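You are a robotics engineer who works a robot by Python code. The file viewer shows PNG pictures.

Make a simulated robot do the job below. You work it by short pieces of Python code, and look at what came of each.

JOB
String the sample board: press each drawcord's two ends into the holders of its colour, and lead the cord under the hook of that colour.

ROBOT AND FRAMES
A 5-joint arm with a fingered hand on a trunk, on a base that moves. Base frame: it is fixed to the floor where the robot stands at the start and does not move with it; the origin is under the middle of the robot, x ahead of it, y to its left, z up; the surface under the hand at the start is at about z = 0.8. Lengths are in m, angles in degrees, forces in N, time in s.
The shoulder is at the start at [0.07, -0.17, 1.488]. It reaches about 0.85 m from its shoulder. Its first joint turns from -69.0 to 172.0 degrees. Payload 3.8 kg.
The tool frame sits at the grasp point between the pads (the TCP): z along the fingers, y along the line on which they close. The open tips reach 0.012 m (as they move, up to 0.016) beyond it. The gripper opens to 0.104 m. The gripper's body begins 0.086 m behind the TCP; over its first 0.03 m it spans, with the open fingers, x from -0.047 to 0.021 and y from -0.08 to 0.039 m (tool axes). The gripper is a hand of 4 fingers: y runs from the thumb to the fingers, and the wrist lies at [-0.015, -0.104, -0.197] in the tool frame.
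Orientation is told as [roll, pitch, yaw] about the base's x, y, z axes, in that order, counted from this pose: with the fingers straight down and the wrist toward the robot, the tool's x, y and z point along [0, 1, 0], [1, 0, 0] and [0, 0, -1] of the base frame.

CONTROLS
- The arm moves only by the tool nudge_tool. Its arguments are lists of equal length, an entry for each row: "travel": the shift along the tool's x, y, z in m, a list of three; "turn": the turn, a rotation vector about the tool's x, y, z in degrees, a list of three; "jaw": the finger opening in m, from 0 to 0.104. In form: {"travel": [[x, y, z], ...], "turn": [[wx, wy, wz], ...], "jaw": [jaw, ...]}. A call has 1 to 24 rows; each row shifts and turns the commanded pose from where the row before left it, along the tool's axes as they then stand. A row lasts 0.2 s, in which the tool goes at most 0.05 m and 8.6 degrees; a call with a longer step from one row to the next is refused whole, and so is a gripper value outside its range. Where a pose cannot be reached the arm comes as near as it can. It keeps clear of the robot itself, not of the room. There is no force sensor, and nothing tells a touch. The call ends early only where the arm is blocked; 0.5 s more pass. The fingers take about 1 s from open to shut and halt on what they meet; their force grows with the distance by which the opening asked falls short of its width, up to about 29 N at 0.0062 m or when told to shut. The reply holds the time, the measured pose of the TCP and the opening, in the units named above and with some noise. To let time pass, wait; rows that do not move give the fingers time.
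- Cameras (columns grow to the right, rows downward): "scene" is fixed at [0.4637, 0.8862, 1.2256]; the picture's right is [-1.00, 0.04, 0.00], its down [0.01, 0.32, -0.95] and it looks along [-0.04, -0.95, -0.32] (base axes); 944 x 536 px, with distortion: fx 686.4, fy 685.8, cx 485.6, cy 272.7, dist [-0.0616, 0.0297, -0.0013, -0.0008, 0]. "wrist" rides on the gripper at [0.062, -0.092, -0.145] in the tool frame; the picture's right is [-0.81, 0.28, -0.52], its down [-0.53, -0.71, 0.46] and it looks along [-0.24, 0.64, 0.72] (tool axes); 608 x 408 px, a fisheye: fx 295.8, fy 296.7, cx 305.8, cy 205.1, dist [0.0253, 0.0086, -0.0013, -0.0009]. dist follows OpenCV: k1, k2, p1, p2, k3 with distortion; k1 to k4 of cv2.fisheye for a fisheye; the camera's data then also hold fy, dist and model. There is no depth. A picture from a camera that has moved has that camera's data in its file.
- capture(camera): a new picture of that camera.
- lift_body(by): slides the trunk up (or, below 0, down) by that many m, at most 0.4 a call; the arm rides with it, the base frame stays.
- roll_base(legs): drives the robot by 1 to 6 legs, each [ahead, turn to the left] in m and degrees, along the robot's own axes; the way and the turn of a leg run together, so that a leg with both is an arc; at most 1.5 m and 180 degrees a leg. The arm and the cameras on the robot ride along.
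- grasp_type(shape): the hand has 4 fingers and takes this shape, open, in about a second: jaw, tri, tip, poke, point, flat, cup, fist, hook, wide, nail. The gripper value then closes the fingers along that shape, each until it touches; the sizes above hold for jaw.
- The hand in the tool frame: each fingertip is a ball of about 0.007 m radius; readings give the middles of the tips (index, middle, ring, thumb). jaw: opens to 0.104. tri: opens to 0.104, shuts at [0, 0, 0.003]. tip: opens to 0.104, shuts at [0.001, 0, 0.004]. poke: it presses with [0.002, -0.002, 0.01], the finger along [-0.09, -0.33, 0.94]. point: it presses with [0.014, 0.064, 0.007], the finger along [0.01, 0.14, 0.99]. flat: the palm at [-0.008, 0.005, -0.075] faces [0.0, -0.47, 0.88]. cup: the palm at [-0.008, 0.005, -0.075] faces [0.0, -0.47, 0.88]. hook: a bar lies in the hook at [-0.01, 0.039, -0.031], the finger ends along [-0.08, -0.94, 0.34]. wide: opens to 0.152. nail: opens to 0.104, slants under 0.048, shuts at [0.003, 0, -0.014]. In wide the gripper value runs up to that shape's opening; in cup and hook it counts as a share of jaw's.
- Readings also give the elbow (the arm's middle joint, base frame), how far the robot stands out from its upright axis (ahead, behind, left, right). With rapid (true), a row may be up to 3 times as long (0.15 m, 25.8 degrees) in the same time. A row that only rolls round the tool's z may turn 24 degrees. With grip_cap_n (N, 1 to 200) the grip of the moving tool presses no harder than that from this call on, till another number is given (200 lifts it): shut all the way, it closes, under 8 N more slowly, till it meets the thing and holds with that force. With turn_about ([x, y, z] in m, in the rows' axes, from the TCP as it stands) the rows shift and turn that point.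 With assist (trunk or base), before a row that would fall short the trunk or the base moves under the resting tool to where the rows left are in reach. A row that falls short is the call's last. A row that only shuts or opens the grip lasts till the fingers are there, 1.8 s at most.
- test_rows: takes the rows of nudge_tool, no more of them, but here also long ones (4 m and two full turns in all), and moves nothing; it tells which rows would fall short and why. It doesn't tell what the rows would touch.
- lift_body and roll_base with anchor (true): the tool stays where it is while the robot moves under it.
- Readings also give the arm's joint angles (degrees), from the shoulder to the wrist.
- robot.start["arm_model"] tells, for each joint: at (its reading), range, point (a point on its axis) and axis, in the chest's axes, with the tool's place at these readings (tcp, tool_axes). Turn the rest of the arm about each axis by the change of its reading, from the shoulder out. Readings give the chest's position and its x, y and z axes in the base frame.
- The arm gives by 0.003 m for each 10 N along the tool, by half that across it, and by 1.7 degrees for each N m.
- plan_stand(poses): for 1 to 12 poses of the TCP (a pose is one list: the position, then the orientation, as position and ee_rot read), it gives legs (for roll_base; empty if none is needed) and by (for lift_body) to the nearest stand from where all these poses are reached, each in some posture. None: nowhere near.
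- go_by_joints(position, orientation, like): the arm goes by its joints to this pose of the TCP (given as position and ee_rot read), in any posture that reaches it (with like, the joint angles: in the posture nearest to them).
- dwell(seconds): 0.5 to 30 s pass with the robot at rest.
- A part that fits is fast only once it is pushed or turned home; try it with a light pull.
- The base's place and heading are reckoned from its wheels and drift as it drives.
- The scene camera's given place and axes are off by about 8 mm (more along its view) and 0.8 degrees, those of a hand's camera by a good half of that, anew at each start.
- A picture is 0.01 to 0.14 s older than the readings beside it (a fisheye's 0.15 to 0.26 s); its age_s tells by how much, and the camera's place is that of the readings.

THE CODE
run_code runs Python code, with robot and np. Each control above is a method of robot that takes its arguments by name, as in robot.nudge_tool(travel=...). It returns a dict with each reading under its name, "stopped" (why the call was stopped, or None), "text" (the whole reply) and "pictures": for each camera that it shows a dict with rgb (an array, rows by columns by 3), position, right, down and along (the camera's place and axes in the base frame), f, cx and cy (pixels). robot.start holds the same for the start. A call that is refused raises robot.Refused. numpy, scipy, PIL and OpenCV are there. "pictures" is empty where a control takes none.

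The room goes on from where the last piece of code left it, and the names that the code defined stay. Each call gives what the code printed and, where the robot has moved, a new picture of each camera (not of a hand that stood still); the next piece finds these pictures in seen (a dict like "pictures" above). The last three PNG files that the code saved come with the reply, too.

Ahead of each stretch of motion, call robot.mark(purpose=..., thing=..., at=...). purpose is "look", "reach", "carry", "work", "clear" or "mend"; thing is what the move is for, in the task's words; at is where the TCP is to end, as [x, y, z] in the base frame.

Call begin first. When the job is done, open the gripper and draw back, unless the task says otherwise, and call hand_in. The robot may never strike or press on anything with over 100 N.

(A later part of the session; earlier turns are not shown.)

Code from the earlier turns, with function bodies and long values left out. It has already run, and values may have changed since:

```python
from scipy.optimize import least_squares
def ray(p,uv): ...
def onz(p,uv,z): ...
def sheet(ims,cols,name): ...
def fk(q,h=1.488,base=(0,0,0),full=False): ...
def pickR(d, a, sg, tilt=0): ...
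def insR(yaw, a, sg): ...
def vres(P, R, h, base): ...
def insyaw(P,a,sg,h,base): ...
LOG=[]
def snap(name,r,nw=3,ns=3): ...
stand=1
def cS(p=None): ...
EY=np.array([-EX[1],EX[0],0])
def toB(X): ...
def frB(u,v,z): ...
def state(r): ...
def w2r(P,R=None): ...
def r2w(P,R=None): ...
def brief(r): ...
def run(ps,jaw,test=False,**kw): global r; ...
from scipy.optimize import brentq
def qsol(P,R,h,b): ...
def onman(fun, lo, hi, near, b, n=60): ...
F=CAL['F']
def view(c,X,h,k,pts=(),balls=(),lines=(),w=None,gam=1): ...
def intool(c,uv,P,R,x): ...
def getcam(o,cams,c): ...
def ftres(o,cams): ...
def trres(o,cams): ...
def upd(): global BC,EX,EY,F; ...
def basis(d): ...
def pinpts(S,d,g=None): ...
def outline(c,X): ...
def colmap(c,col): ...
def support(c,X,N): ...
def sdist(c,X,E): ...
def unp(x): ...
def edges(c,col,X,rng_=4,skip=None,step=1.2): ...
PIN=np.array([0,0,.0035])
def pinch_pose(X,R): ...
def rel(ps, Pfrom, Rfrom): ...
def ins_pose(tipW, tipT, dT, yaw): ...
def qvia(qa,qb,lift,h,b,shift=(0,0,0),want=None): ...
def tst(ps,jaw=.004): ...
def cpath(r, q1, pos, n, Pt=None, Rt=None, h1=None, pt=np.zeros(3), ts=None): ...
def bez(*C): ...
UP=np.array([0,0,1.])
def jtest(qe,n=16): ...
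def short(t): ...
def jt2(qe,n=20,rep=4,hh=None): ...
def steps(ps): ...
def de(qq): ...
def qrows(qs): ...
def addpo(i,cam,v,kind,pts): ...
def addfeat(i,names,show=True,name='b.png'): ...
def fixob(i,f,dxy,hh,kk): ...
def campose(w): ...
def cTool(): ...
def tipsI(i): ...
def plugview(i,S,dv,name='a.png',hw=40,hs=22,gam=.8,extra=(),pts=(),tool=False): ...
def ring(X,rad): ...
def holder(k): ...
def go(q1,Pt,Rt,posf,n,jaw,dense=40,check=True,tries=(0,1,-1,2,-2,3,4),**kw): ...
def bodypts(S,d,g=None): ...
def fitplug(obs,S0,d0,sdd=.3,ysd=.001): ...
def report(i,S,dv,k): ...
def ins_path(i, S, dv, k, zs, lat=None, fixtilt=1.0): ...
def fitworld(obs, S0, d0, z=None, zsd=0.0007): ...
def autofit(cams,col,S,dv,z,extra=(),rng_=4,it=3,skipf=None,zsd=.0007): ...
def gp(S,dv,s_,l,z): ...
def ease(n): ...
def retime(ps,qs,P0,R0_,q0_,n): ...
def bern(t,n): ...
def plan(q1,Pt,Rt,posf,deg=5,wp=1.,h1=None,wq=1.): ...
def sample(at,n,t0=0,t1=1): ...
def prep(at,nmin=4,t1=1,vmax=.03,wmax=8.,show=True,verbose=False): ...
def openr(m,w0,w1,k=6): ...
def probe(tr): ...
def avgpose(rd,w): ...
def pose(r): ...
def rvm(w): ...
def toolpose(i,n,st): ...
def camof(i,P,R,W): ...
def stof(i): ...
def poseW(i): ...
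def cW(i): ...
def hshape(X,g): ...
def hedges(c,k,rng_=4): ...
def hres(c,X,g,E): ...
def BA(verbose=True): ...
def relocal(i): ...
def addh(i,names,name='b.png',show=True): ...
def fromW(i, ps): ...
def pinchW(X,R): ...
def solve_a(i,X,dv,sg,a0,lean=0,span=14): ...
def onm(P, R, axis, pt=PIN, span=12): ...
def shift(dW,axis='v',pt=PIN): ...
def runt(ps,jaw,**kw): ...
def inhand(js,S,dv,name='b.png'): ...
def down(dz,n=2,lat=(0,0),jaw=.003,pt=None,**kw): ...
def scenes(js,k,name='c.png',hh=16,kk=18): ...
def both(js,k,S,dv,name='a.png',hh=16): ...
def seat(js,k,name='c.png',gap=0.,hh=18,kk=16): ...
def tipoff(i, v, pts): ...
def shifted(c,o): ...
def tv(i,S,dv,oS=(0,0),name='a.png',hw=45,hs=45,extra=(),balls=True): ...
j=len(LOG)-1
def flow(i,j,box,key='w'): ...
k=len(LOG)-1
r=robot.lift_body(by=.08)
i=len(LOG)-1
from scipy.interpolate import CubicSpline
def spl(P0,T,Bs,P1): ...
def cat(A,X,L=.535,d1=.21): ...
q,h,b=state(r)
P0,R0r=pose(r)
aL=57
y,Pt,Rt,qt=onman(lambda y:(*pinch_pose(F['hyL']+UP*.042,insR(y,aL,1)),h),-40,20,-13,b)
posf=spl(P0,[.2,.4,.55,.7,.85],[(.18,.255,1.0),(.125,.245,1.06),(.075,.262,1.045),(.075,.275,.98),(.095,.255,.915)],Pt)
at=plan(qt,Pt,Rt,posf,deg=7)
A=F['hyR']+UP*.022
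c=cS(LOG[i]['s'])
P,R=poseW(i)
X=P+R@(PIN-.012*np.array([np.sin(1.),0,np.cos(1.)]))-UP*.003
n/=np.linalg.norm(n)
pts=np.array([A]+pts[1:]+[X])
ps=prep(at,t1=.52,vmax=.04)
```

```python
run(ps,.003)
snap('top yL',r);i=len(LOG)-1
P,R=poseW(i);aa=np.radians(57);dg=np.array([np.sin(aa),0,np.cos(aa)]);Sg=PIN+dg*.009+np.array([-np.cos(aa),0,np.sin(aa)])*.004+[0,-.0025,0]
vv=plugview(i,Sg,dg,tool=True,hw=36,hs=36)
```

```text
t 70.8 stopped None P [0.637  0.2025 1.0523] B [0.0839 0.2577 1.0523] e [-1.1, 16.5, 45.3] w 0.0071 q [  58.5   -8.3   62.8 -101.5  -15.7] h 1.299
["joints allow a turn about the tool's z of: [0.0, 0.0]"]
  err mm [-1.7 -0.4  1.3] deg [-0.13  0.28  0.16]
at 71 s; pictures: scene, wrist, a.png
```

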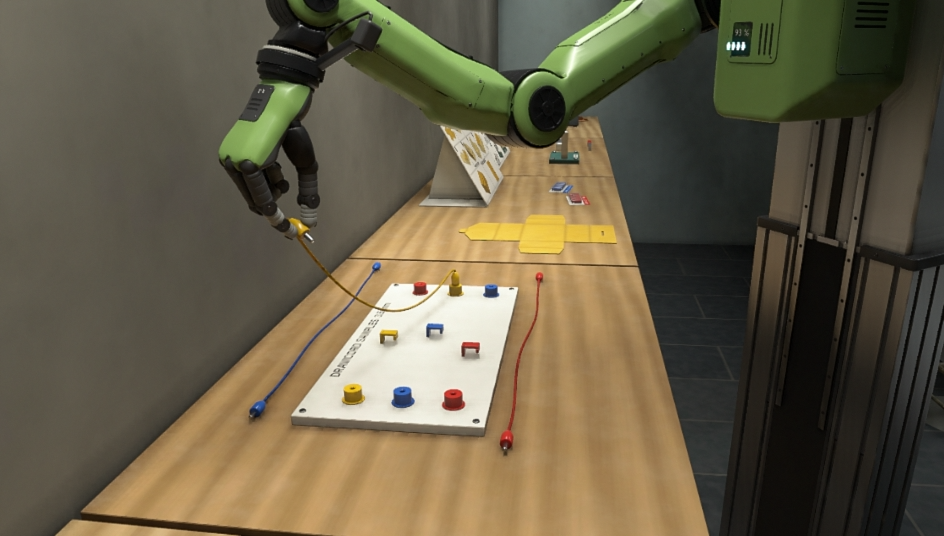

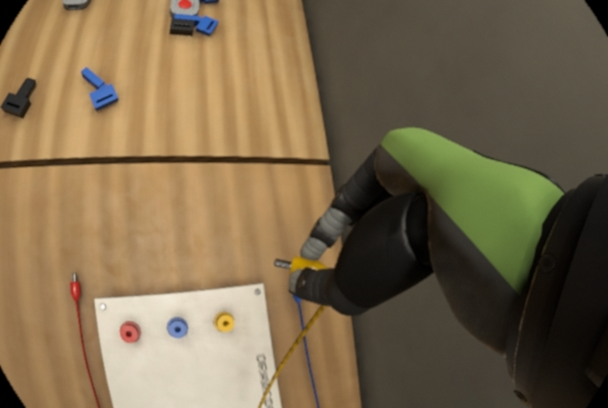

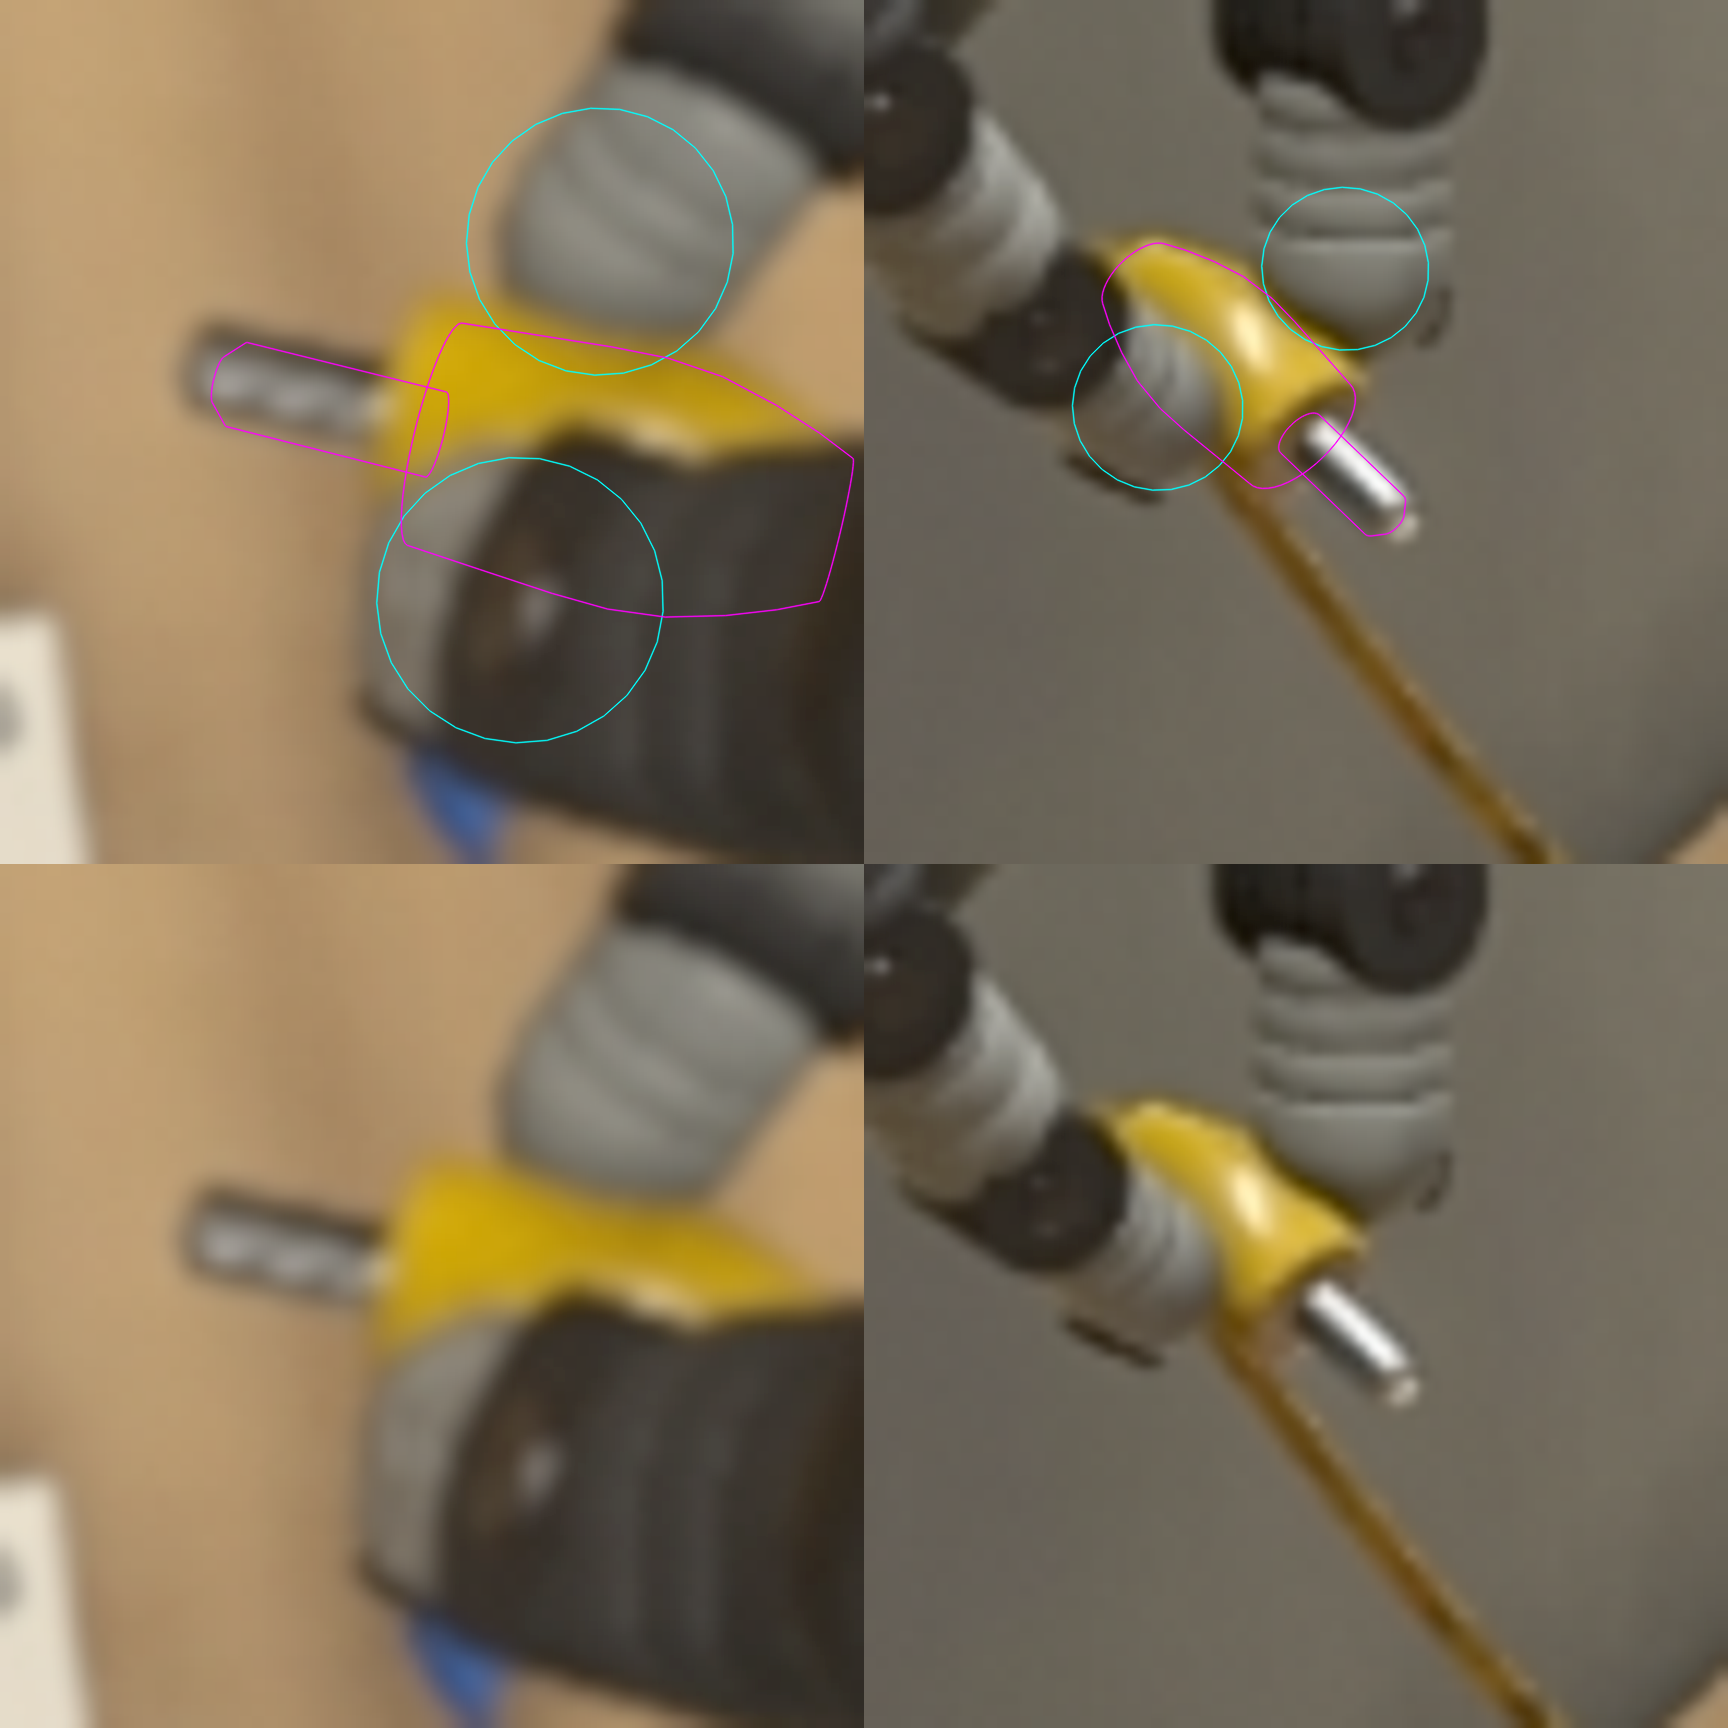

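```python
addh(i,['hyL','hbL','hrL'],show=False)
PO=[]
addpo(i,'W',vv[0],'tip',[(186,366)]);addpo(i,'W',vv[0],'pin',[(230,375),(290,388),(350,400)]);addpo(i,'W',vv[0],'sh',[(402,411)])
addpo(i,'S',vv[1],'tip',[(1408-864,528)]);addpo(i,'S',vv[1],'pin',[(1330-864,452),(1360-864,481),(1385-864,505)]);addpo(i,'S',vv[1],'sh',[(1306-864,428)])
Sg,dg=fitplug(PO,Sg,dg,ysd=.005)
```

```text
37 n [-0.5  0.4 -0.8  0.5  0.5  1.9] {'hyL': 17, 'hbL': 18, 'hrL': 18}
S [ 0.008  -0.0028  0.0106] d [ 0.7954 -0.0245  0.6055] a 52.7 tip [ 0.0176 -0.0031  0.0178] sd [0.3 0.3 0.4] pinch 10.7 axis off [-0.5 -2.6  0.6] cost 7.7 off [0.6 0.1]
at 71 s; pictures: none, as the robot has not moved
```

```python
def ihv(js,S,dv,name='a.png',hs=30,offs={}):
    o=[]
    for j in js:
        P,R=poseW(j);c=shifted(cS(LOG[j]['s']),offs.get(j,(0,0)));Sw,dw=P+R@S,R@dv
        o.append(view(c,Sw,hs,300//hs,gam=.8,lines=[outline(c,bodypts(Sw,dw)),outline(c,pinpts(Sw,dw))],balls=[(t,.007) for t in tipsI(j)[[0,3]]]))
    ct=dict(cTool(),rgb=LOG[js[-1]]['w']['rgb']);o.append(view(ct,S,30,10,gam=.8,lines=[outline(ct,bodypts(S,dv)),outline(ct,pinpts(S,dv))]))
    sheet(o,min(3,len(o)),name);return o
v3=ihv([36,37],Sg,dg)
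```

```text
at 71 s; pictures: a.png
```

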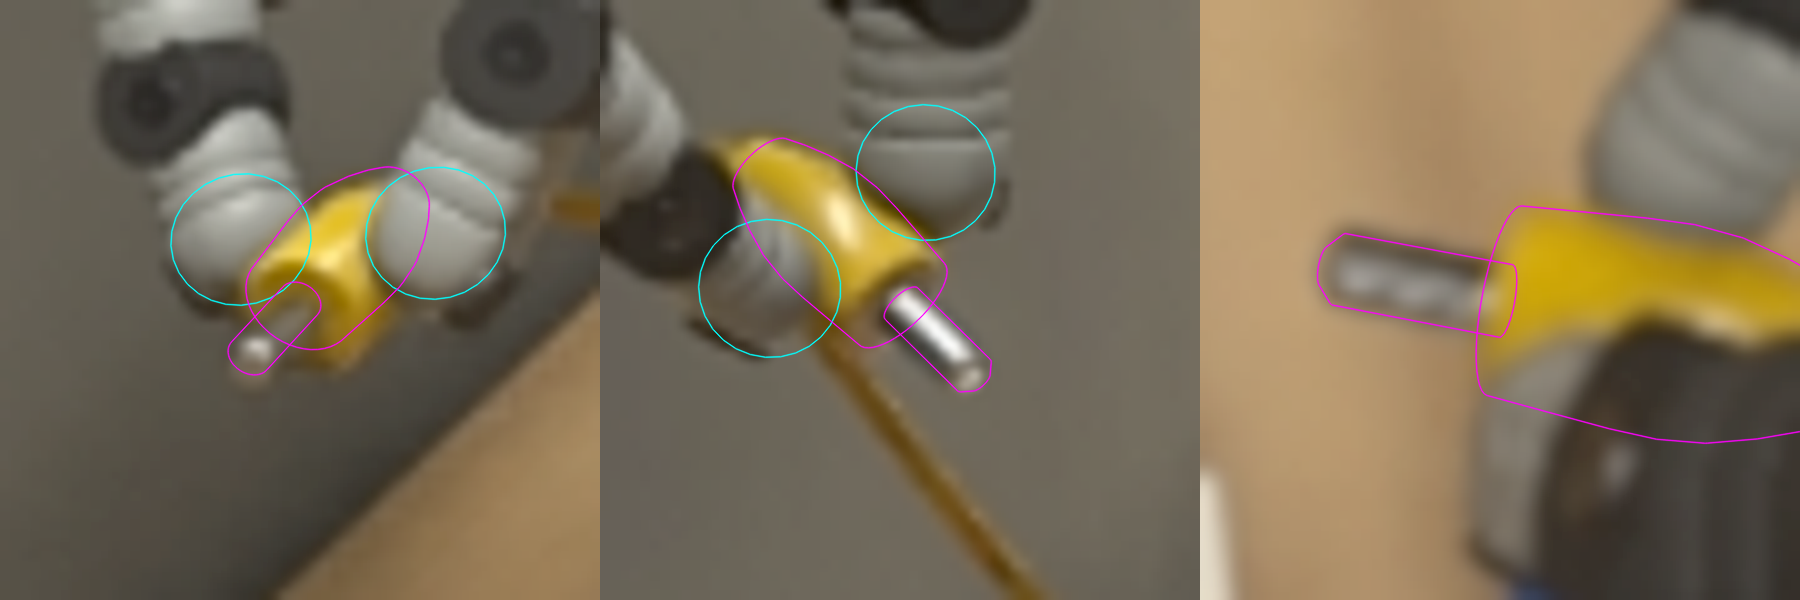

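```python
addpo(36,'S',v3[0],'tip',[(254,355)]);addpo(36,'S',v3[0],'sh',[(299,319)]);addpo(36,'S',v3[0],'edge',[(330,203),(360,188),(350,368),(375,345),(392,320)])
Sg,dg=fitplug(PO,Sg,dg,ysd=.005)
q,h,b=state(r);P0,R0r=pose(r);tip=Sg+dg*.012
y,Pt,Rt,qt=onman(lambda y:(*ins_pose(F['hyL']+UP*.010,tip,dg,y),h),-40,20,-13,b);print(y,qt.round())
posf=spl(P0,[.2,.45,.7],[(.068,.268,1.02),(.068,.277,.965),(.095,.258,.912)],Pt)
at=plan(qt,Pt,Rt,posf,deg=7)
def catrep(at,A,vh,n=11):
    for t in np.linspace(0,1,n):
        P,R,qq=at(t);Pw,Rw=r2w(P,R);X=Pw+Rw@(Sg-dg*.022);B_=toB(X);Ab=toB(A);f=(vh-Ab[1])/(B_[1]-Ab[1]);print(round(t,2),B_.round(3),qq.round(),np.round(cat(A,X,d1=f*np.linalg.norm((X-A)[:2])),3),'u@hook',round(Ab[0]+f*(B_[0]-Ab[0]),3))
catrep(at,A,.018)
ps=prep(at,vmax=.03)
```

```text
S [ 0.0077 -0.0026  0.0112] d [ 0.8303 -0.0353  0.5563] a 56.2 tip [ 0.0176 -0.0031  0.0179] sd [0.3 0.2 0.4] pinch 10.7 axis off [-1.2 -2.3  1.7] cost 34.2 off [-0.7 -0.6  0.5  0.3]
-11.569588978159743 [  6. -10.  93. -34. -78.]
0.0 [0.092 0.25  1.054] [  58.   -8.   63. -102.  -16.] [0.493 0.851] u@hook 0.043
0.1 [0.084 0.256 1.039] [  55.   -9.   66. -100.  -21.] [0.491 0.842] u@hook 0.039
0.2 [0.076 0.262 1.022] [ 52. -11.  68. -98. -27.] [0.49  0.832] u@hook 0.035
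0.3 [0.072 0.269 1.002] [ 48. -11.  70. -94. -34.] [0.488 0.822] u@hook 0.033
0.4 [0.075 0.273 0.98 ] [ 44. -12.  73. -88. -40.] [0.486 0.81 ] u@hook 0.034
0.5 [0.084 0.273 0.958] [ 40. -12.  75. -81. -46.] [0.482 0.798] u@hook 0.038
0.6 [0.095 0.267 0.937] [ 34. -11.  78. -71. -53.] [0.475 0.782] u@hook 0.043
0.7 [0.102 0.255 0.919] [ 28. -10.  81. -61. -59.] [0.461 0.764] u@hook 0.048
0.8 [0.098 0.237 0.903] [ 21. -10.  85. -51. -66.] [0.441 0.743] u@hook 0.048
0.9 [0.083 0.215 0.887] [ 13. -10.  89. -42. -72.] [0.415 0.72 ] u@hook 0.043
1.0 [0.062 0.19  0.874] [  6. -10.  93. -34. -78.] [0.386 0.699] u@hook 0.034
13 row 10, 11, 12, 13 (row 10: the arm would meet the robot's body; short
14 row 11, 12, 13, 14 (row 11: the arm would meet the robot's body; short
15 row 12, 13, 14, 15 (row 12: the arm would meet the robot's body; short
16 row 12, 13, 14, 15, 16 (row 12: the arm would meet the robot's body; s
17 row 13, 14, 15, 16, 17 (row 13: the arm would meet the robot's body; s
18 row 14, 15, 16, 17, 18 (row 14: the arm would meet the robot's body; s
19 row 15, 16, 17, 18, 19 (row 15: the arm would meet the robot's body; s
20 row 15, 16, 17, 18, 19, 20 (row 15: the arm would meet the robot's bod
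Traceback (most recent call last):
  File "code97", line 11, in <module>
    ps=prep(at,vmax=.03)
  File "code48", line 34, in prep
    raise RuntimeError('no path')
RuntimeError: no path
at 71 s; pictures: scene, wrist
```

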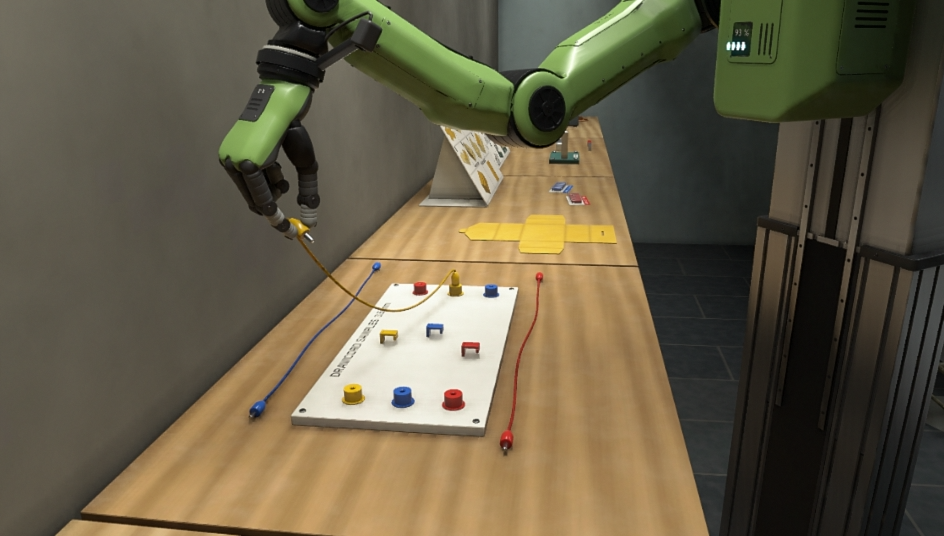

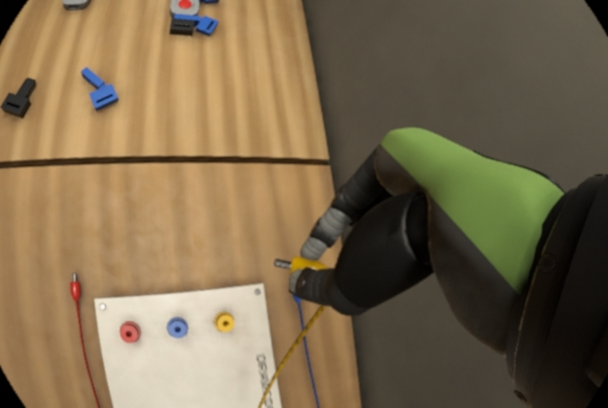

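```python
import re
def jpath(qs,n):
    q,h,b=state(r);P0,R0r=pose(r);pa,ra=fk(q,h,b);Q=np.vstack([np.linspace(a_,b_,m+1)[1:] for a_,b_,m in zip([q]+qs[:-1],qs,n)])
    D=R0r@ra.T
    return [(fk(x,h,b)[0]+P0-pa,D@fk(x,h,b)[1]) for x in Q],Q
for q1_ in (-10,0,10,20,30,40):
    qa=np.array([q1_,8,90,-40,-60.]);qb=np.array([q1_,-20,90,-40,-60.])
    ps_,Q=jpath([qa,qb],[10,14]);t=tst(ps_);m=re.search(r'row (\d+)',t)
    print(q1_,Q[int(m.group(1))-1].round() if m and not t.startswith('every') else None,t[:200])
```

```text
-10 [-10. -12.  90. -40. -60.] would fall short: row 20, 21, 22, 23, 24 (row 20: the arm would meet the robot's body; short by 0.018 m and 2.0 degrees; no clear posture reaches the last pose from here; with assist the robot looks f
0 [  0. -12.  90. -40. -60.] would fall short: row 20, 21, 22, 23, 24 (row 20: the arm would meet the robot's body; short by 0.017 m and 2.0 degrees; no clear posture reaches the last pose from here; with assist the robot looks f
10 [ 10. -12.  90. -40. -60.] would fall short: row 20, 21, 22, 23, 24 (row 20: the arm would meet the robot's body; short by 0.019 m and 2.0 degrees; the last pose is in reach with the trunk moved by -0.65 m; with assist the robo
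20 [ 20. -12.  90. -40. -60.] would fall short: row 20, 21, 22, 23, 24 (row 20: the arm would meet the robot's body; short by 0.018 m and 2.0 degrees; the last pose is in reach with the trunk moved by -0.6 m; with assist the robot
30 [ 30. -14.  90. -40. -60.] would fall short: row 21, 22, 23, 24 (row 21: the arm would meet the robot's body; short by 0.008 m and 1.0 degrees; the last pose is in reach with the trunk moved by -0.5 m; with assist the robot loo
40 [ 40. -18.  90. -40. -60.] would fall short: row 23, 24 (row 23: the arm would meet the robot's body; short by 0.017 m and 2.0 degrees; the last pose is in reach with the trunk moved by -0.4 m; with assist the robot looks for a
at 71 s; pictures: scene, wrist
```

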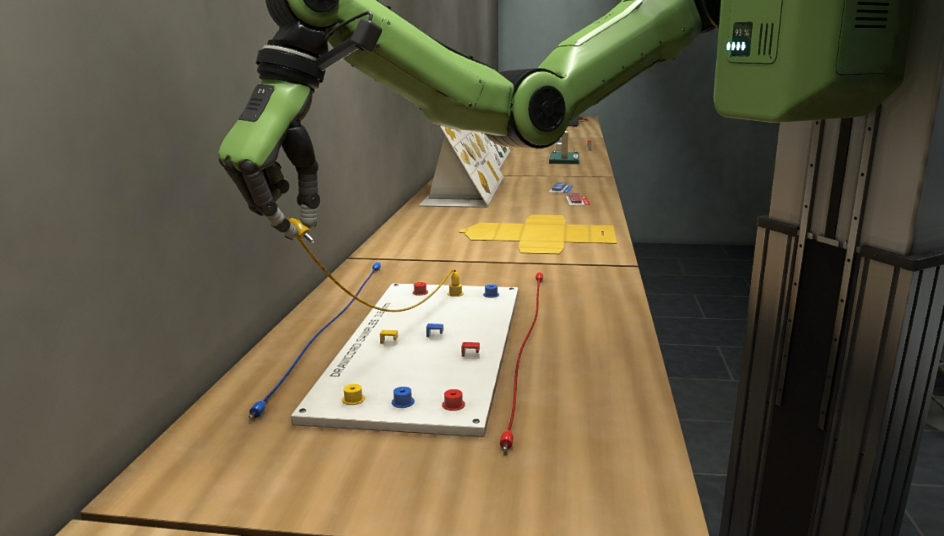

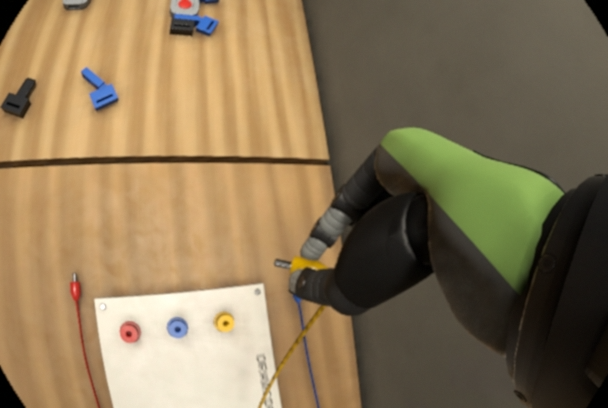

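```python
c=cS(LOG[-1]['s'])
XbL=onz(c,[257,410],.808);print(toB(XbL))
PL={'bR':(frB(.185,-.345,.811),-EY,-1),'bL':(XbL,EY,1),'rR':(frB(-.138,-.314,.811),-EY,-1),'rL':(frB(-.137,.245,.811),EY,1)}
def picks(k,b,hs=(1.2,1.25,1.3,1.35,1.4,1.45),sg=None):
    X,d,s_=PL[k];s_=sg or s_;As=np.arange(40,80,1.);Rs=np.array([pickR(d,a,s_) for a in As]);out=[]
    for hh in hs:
        e,q1,q2,q4,q6,ez=vres(w2r(X),Rs,np.full(len(As),hh),b)
        out+=['h%.2f a%d[%.0f %.0f %.0f %.0f]'%(hh,As[n],q1[n],q2[n],q4[n],q6[n]) for n in range(len(As)-1) if e[n]*e[n+1]<=0]
    return ' '.join(out)
def inss(k,a,sg,b,hs=(1.3,1.35,1.4,1.45)):
    return ' '.join('h%.2f y%d%s'%(hh,y,qq.astype(int)) for hh in hs for y,qq,ez in insyaw(w2r(F['h'+k]+UP*.02),a,sg,hh,b))
for hd in (24,32,40,48):
    bb=(0,0,hd);print('--- heading',hd)
    for k in PL:print(k,'pick',picks(k,bb))
    for k,sg in (('yL',1),('bR',-1),('bL',1),('rR',-1),('rL',1)):print(k,'ins',inss(k,57,sg,bb))
```

```text
[0.1744 0.2189 0.808 ]
--- heading 24
bR pick h1.20 a49[3 51 85 -74] h1.25 a53[4 47 77 -66] h1.30 a58[5 44 68 -56] h1.35 a62[8 41 56 -45] h1.40 a66[16 37 37 -30]
bL pick h1.25 a63[35 2 58 -49] h1.30 a63[37 2 45 -37]
rR pick 
rL pick h1.40 a44[-8 -18 74 -11] h1.45 a44[-2 -15 56 1]
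yL ins h1.30 y-12[  6  -9  90 -32] h1.35 y-13[  7  -8  79 -22] h1.40 y-13[ 10  -8  65 -10] h1.45 y-13[15 -7 45  3]
bR ins h1.30 y97[-47  61  87  35] h1.35 y84[-42  48  84  28] h1.40 y74[-36  37  76  27] h1.45 y67[-29  29  64  30]
bL ins h1.30 y-11[ -3 -16  98 -32] h1.35 y-12[ -2 -14  88 -22] h1.40 y-12[  0 -12  75 -12] h1.45 y-12[  5 -10  59   0]
rR ins h1.30 y75[-32  56  82  18] h1.35 y66[-27  45  77  14] h1.40 y61[-20  37  67  16] h1.45 y57[-12  30  51  23]
rL ins h1.40 y-12[ -8 -18  81 -10] h1.45 y-11[ -4 -15  66   1]
--- heading 32
bR pick h1.20 a40[-10 60 85 -77] h1.25 a46[-9 55 78 -68] h1.30 a52[-7 51 69 -58] h1.35 a57[-2 47 58 -46] h1.40 a63[5 42 40 -31]
bL pick h1.25 a67[31 10 66 -55] h1.30 a66[31 10 54 -44] h1.35 a65[35 9 37 -29]
rR pick 
rL pick 
yL ins h1.30 y-10[  3   1  95 -33] h1.35 y-10[  3   0  84 -23] h1.40 y-10[  5   0  71 -12] h1.45 y-10[10  0 54  0]
bR ins h1.30 y111[-51  63  77  51] h1.35 y97[-46  51  74  43] h1.40 y86[-40  41  67  40] h1.45 y77[-32  33  55  42]
bL ins h1.30 y-8[ -5  -6 103 -34] h1.35 y-8[ -5  -5  93 -24] h1.40 y-8[ -3  -4  80 -13] h1.45 y-8[ 1 -4 65 -2]
rR ins h1.30 y91[-36  60  67  41] h1.35 y81[-31  51  64  34] h1.40 y72[-25  42  56  32] h1.45 y65[-15  35  41  36]
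rL ins h1.30 y-7[-14 -14 109 -32] h1.35 y-7[-13 -12  99 -22] h1.40 y-7[-11 -10  87 -12] h1.45 y-7[-7 -9 72 -1]
--- heading 40
bR pick h1.30 a45[-18 56 69 -60] h1.35 a52[-13 51 57 -48] h1.40 a59[-5 46 40 -32]
bL pick h1.25 a73[27 19 71 -62] h1.30 a71[27 18 61 -50] h1.35 a69[29 16 47 -37]
rR pick 
rL pick 
yL ins h1.30 y-7[ -3  12  99 -33] h1.35 y-7[ -2  11  89 -23] h1.40 y-6[  0   9  76 -12] h1.45 y-6[ 4  8 60 -1]
bR ins h1.30 y122[-54  62  67  64] h1.35 y107[-48  51  63  57] h1.40 y96[-41  42  56  54] h1.45 y86[-32  34  42  55]
bL ins h1.30 y-4[-10   6 107 -33] h1.35 y-4[ -9   5  97 -23] h1.40 y-4[ -7   5  85 -13] h1.45 y-4[-3  4 70 -2]
rR ins h1.30 y102[-39  60  53  58] h1.35 y91[-33  52  49  52] h1.40 y81[-26  44  42  48]
rL ins h1.30 y-2[-17  -2 113 -32] h1.35 y-2[-16  -2 103 -22] h1.40 y-2[-14  -1  91 -13] h1.45 y-2[-10  -1  77  -2]
--- heading 48
bR pick h1.35 a47[-23 54 55 -49] h1.40 a56[-14 49 37 -31]
bL pick h1.30 a78[22 25 65 -57] h1.35 a75[23 24 53 -44] h1.40 a71[28 22 33 -26]
rR pick 
rL pick 
yL ins h1.30 y-2[-10  25 102 -30] h1.35 y-1[ -9  22  92 -20] h1.40 y-1[ -6  19  79 -10] h1.45 y-1[-2 16 64  1]
bR ins h1.30 y129[-57  60  58  74] h1.35 y115[-50  49  53  68] h1.40 y103[-41  41  43  66]
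bL ins h1.30 y2[-17  20 110 -30] h1.35 y2[-16  17 100 -20] h1.40 y2[-13  14  88 -11] h1.45 y2[-9 12 73  0]
rR ins h1.30 y109[-39  57  37  74] h1.35 y98[-32  50  32  68]
rL ins h1.30 y5[-22  12 116 -30] h1.35 y5[-21  10 106 -20] h1.40 y4[-19   8  94 -11] h1.45 y4[-15   7  80  -1]
at 71 s; pictures: none, as the robot has not moved
```

```python
q,h,b=state(r);P0,R0r=pose(r)
for hd in (23.8,25,27,29,31):
    print(hd,[(hh,np.round(qsol(P0,R0r,hh,(b[0],b[1],hd))[0],2)) for hh in (1.28,1.3,1.32,1.36,1.4)],qsol(P0,R0r,1.3,(b[0],b[1],hd))[1].round())
# same question further along the way down
for t in (.3,.5,.7,.8):
    P,R,qq=at(t);print(t,qq.round(),[np.round(qsol(P,R,1.3,(b[0],b[1],hd))[0],1) for hd in (23.8,27,31)],[np.round(qsol(P,R,hh,b)[0],1) for hh in (1.35,1.4)])
```

```text
23.8 [(1.28, np.float64(0.22)), (1.3, np.float64(0.06)), (1.32, np.float64(-0.06)), (1.36, np.float64(-0.2)), (1.4, np.float64(-0.2))] [  58.   -8.   63. -101.  -16.]
25 [(1.28, np.float64(0.87)), (1.3, np.float64(0.74)), (1.32, np.float64(0.63)), (1.36, np.float64(0.52)), (1.4, np.float64(0.53))] [  58.   -7.   64. -102.  -16.]
27 [(1.28, np.float64(2.04)), (1.3, np.float64(1.96)), (1.32, np.float64(1.89)), (1.36, np.float64(1.83)), (1.4, np.float64(1.83))] [  57.   -4.   67. -104.  -15.]
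29 [(1.28, np.float64(3.33)), (1.3, np.float64(3.3)), (1.32, np.float64(3.28)), (1.36, np.float64(3.25)), (1.4, np.float64(3.25))] [  56.   -2.   69. -105.  -15.]
31 [(1.28, np.float64(4.75)), (1.3, np.float64(4.77)), (1.32, np.float64(4.78)), (1.36, np.float64(4.79)), (1.4, np.float64(4.79))] [  55.    1.   71. -106.  -15.]
0.3 [ 48. -11.  70. -94. -34.] [np.float64(0.1), np.float64(2.2), np.float64(5.3)] [np.float64(0.2), np.float64(0.6)]
0.5 [ 40. -12.  75. -81. -46.] [np.float64(0.0), np.float64(2.1), np.float64(5.0)] [np.float64(0.7), np.float64(1.4)]
0.7 [ 28. -10.  81. -61. -59.] [np.float64(0.0), np.float64(1.4), np.float64(3.2)] [np.float64(0.9), np.float64(1.7)]
0.8 [ 21. -10.  85. -51. -66.] [np.float64(0.0), np.float64(0.7), np.float64(1.5)] [np.float64(0.9), np.float64(1.6)]
at 71 s; pictures: none, as the robot has not moved
```

```python
def ikq(X,q6,q7,h,b,x0=(20,-8,85)):
    s=least_squares(lambda x:(fk(np.r_[x,q6,q7],h,b)[0]-X)*1e3,x0);return np.r_[s.x,q6,q7]
for Xm in [(.10,.235,.895),(.105,.225,.895),(.11,.235,.90)]:
  for q6_ in (-50,-46,-42,-38):
    qm=ikq(w2r(frB(*Xm)),q6_,-68,h,b);P,R=fk(qm,h,b);print(Xm,qm.round(1),[round(float(qsol(P,R,h,(b[0],b[1],hd))[0]),2) for hd in (27,31)],(R@dg).round(2))
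```

```text
(0.1, 0.235, 0.895) [ 21.1  -9.3  84.2 -50.  -68. ] [0.62, 1.41] [-0.2   0.04 -0.98]
(0.1, 0.235, 0.895) [ 19.6  -9.5  84.7 -46.  -68. ] [0.33, 0.73] [-0.16  0.06 -0.99]
(0.1, 0.235, 0.895) [ 18.2  -9.7  85.  -42.  -68. ] [0.04, 0.06] [-0.12  0.09 -0.99]
(0.1, 0.235, 0.895) [ 17.   -9.8  85.  -38.  -68. ] [-0.24, -0.6] [-0.07  0.12 -0.99]
(0.105, 0.225, 0.895) [ 20.7  -8.3  84.9 -50.  -68. ] [0.61, 1.38] [-0.19  0.02 -0.98]
(0.105, 0.225, 0.895) [ 19.2  -8.5  85.4 -46.  -68. ] [0.31, 0.68] [-0.15  0.05 -0.99]
(0.105, 0.225, 0.895) [ 17.8  -8.6  85.6 -42.  -68. ] [0.02, -0.0] [-0.1   0.08 -0.99]
(0.105, 0.225, 0.895) [ 16.6  -8.8  85.6 -38.  -68. ] [-0.26, -0.67] [-0.06  0.1  -0.99]
(0.11, 0.235, 0.9) [ 22.6  -8.7  82.9 -50.  -68. ] [0.66, 1.52] [-0.19  0.03 -0.98]
(0.11, 0.235, 0.9) [ 21.   -8.8  83.5 -46.  -68. ] [0.38, 0.84] [-0.15  0.06 -0.99]
(0.11, 0.235, 0.9) [ 19.6  -9.   83.8 -42.  -68. ] [0.09, 0.17] [-0.11  0.08 -0.99]
(0.11, 0.235, 0.9) [ 18.4  -9.1  83.9 -38.  -68. ] [-0.19, -0.49] [-0.06  0.11 -0.99]
at 71 s; pictures: none, as the robot has not moved
```

```python
Pt=w2r(frB(.108,.228,.895));qt=ikq(Pt,-42,-70,h,b);Rt=fk(qt,h,b)[1]
posf=spl(P0,[.25,.5,.75],[(.068,.266,1.02),(.068,.272,.968),(.095,.258,.92)],Pt)
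at=plan(qt,Pt,Rt,posf,deg=7)
catrep(at,A,.018)
ps=prep(at,vmax=.03)
run(ps,.003)
snap('low yL',r);i=len(LOG)-1
```

```text
0.0 [0.092 0.25  1.054] [  58.   -8.   63. -102.  -16.] [0.493 0.851] u@hook 0.043
0.1 [0.085 0.254 1.043] [  55.   -9.   67. -100.  -21.] [0.491 0.843] u@hook 0.04
0.2 [0.079 0.258 1.03 ] [ 52. -10.  70. -98. -26.] [0.489 0.835] u@hook 0.037
0.3 [0.075 0.263 1.013] [ 48. -11.  73. -95. -31.] [0.487 0.826] u@hook 0.034
0.4 [0.074 0.267 0.993] [ 45. -12.  75. -91. -37.] [0.484 0.814] u@hook 0.034
0.5 [0.078 0.268 0.972] [ 40. -12.  77. -85. -42.] [0.48  0.802] u@hook 0.035
0.6 [0.087 0.265 0.951] [ 36. -11.  79. -77. -48.] [0.474 0.788] u@hook 0.04
0.7 [0.097 0.259 0.934] [ 32. -11.  80. -69. -53.] [0.467 0.775] u@hook 0.045
0.8 [0.107 0.249 0.92 ] [ 27. -10.  82. -59. -59.] [0.458 0.762] u@hook 0.051
0.9 [0.112 0.238 0.911] [ 23.  -9.  83. -50. -65.] [0.447 0.75 ] u@hook 0.054
1.0 [0.114 0.225 0.904] [ 19.  -9.  85. -42. -70.] [0.434 0.739] u@hook 0.057
rows 12 (np.float64(0.0233), np.float64(7.54)) q range [  19.  -12.   64. -101.  -70.] [ 57.  -9.  85. -42. -18.]
max u [ 0.103  0.108  0.113  0.107  0.115  0.142  0.132 -0.002  0.063  0.132] 
min z [0.946 0.914 0.895 0.891 0.919 0.973 0.989 0.935 1.026 0.938]
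t 73.9 stopped None P [0.6568 0.1709 0.894 ] B [0.1086 0.2298 0.894 ] e [-50.2, -3.7, 75.4] w 0.0062 q [ 18.8  -8.8  83.9 -41.3 -69.9] h 1.299
["joints allow a turn about the tool's z of: [0.0, 0.0]"]
  err mm [ 0.9  1.6 -1. ] deg [ 0.31 -0.12  0.03]
at 74 s; pictures: scene, wrist
```

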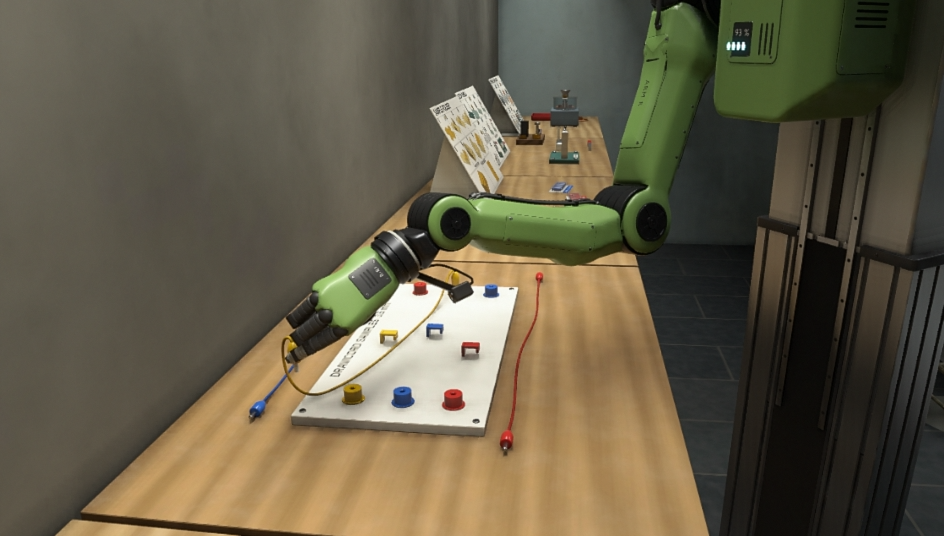

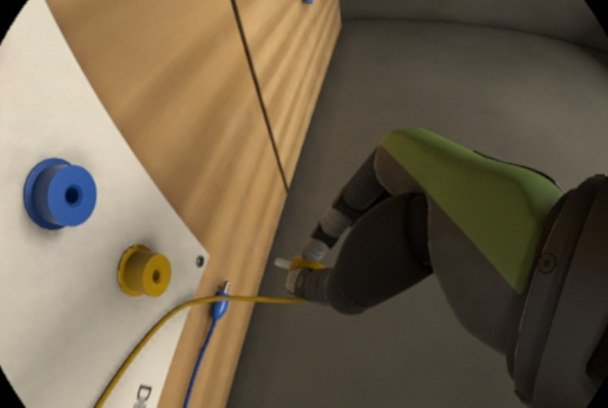

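```python
addh(i,['hyL','hbL'],show=False)
r=robot.roll_base(legs=[[0,7]],anchor=True);brief(r);print(r['text'][:200]);print(state(r))
stand+=1
snap('turned yL',r);i=len(LOG)-1
```

```text
38 n [-0.2  2.3  0.4  0.2 -1.4 -0.5] {'hyL': 77, 'hbL': 110}
t 76.0 stopped None P [0.6568 0.1697 0.8943] B [0.1088 0.2285 0.8943] e [-50.3, -3.8, 75.1] w 0.0067 q [ 15.6  -0.3  89.4 -43.1 -60.8] h 1.299
clock: 76.0
position: [0.6577, 0.1695, 0.8948]
ee_rot: [-50.3, -3.8, 75.1]
gripper_width: 0.0067
shape: tip
fingertips: [[0.0007, 0.0072, 0.004], [-0.0086, -0.0025, -0.0589], [-0.026, -0.0048, -0.0647
(array([ 15.6,  -0.3,  89.4, -43.1, -60.8]), 1.299, (0.00030000000000000003, 0.0004, np.float64(30.77115979599122)))
at 76 s; pictures: scene, wrist
```

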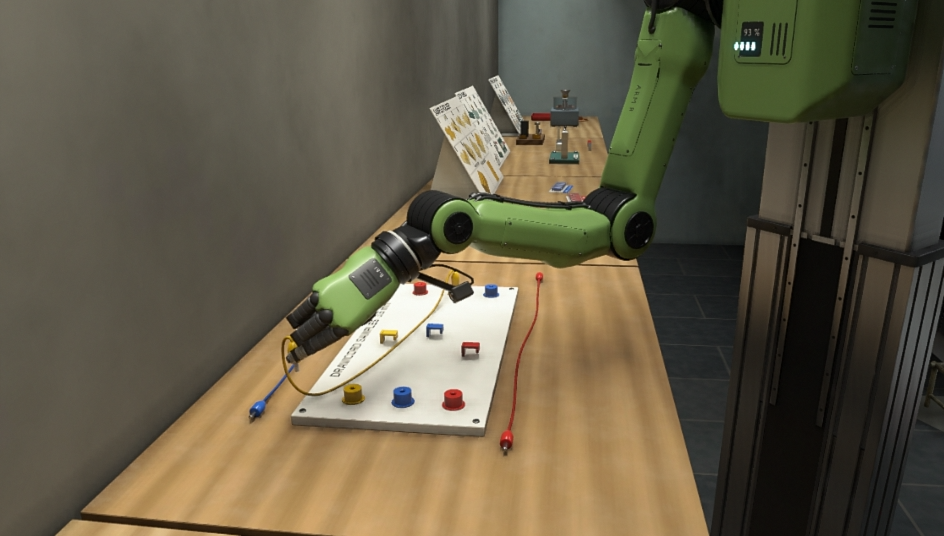

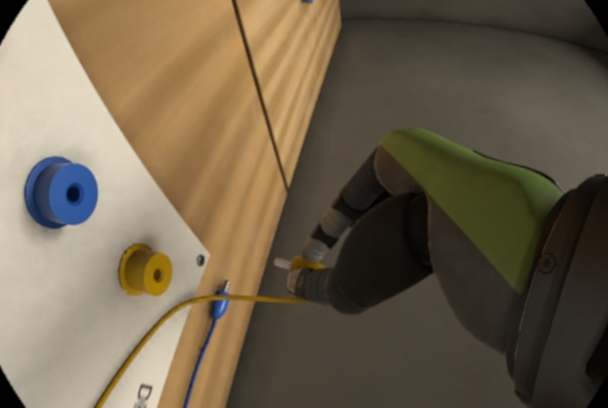

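```python
addh(i,['hyL','hbL'],show=False)
BA()
addh(i,['hyL','hbL'])
vv=plugview(i,Sg,dg,tool=True,hw=30,hs=30)
```

```text
39 n [-0.   2.6 -0.3  0.3 -1.8  0.6] {'hyL': 76, 'hbL': 110}
cost 232.3 2626 S [-0.0007 -0.0003 -0.0005 -0.0042 -0.0058  0.0091] W [-0.0029 -0.003   0.0028 -0.0091 -0.0039  0.0049] sdW [0.0003 0.0003 0.0005 0.0009 0.0009 0.0011] 
zh 0.8299804728043738 0.00029313247167638164 zs 0.8148846700733885 bd [ 0.5103 -0.0373 -0.1634  0.0619  0.38  ] hg [0.011  0.0141 0.0143 0.0157] -1.1003468517103303 st [[-0.0024 -0.0012  0.0041]
 [-0.0016 -0.002   0.0076]]
big [((10, 'hbR'), np.float64(3.0)), ((23, 'hrL', 'e'), np.float64(3.0)), ((2, 'W', 0), np.float64(4.0))]
n {23: [0.4, 0.2, 0.6, 1.6, -0.2, 5.6], 24: [0.7, 0.8, 0.2, -0.8, 0.2, 2.1], 25: [0.4, -0.2, 0.6, 1.2, -0.2, 6.4], 26: [0.8, 0.7, -0.4, 1.1, -0.5, -10.3], 27: [0.2, 0.8, -0.5, -0.4, -0.1, -0.8], 37: [0.5, -0.5, -0.4, -0.4, -0.4, 1.6], 38: [0.1, 1.0, 0.5, 0.3, 0.4, 0.2], 39: [0.0, -0.0, -0.2, 0.2, 0.5, 0.1]}
39 n [ 0.  -0.  -0.2  0.2  0.4  0.1] {'hyL': 78, 'hbL': 113}
at 76 s; pictures: b.png, a.png
```

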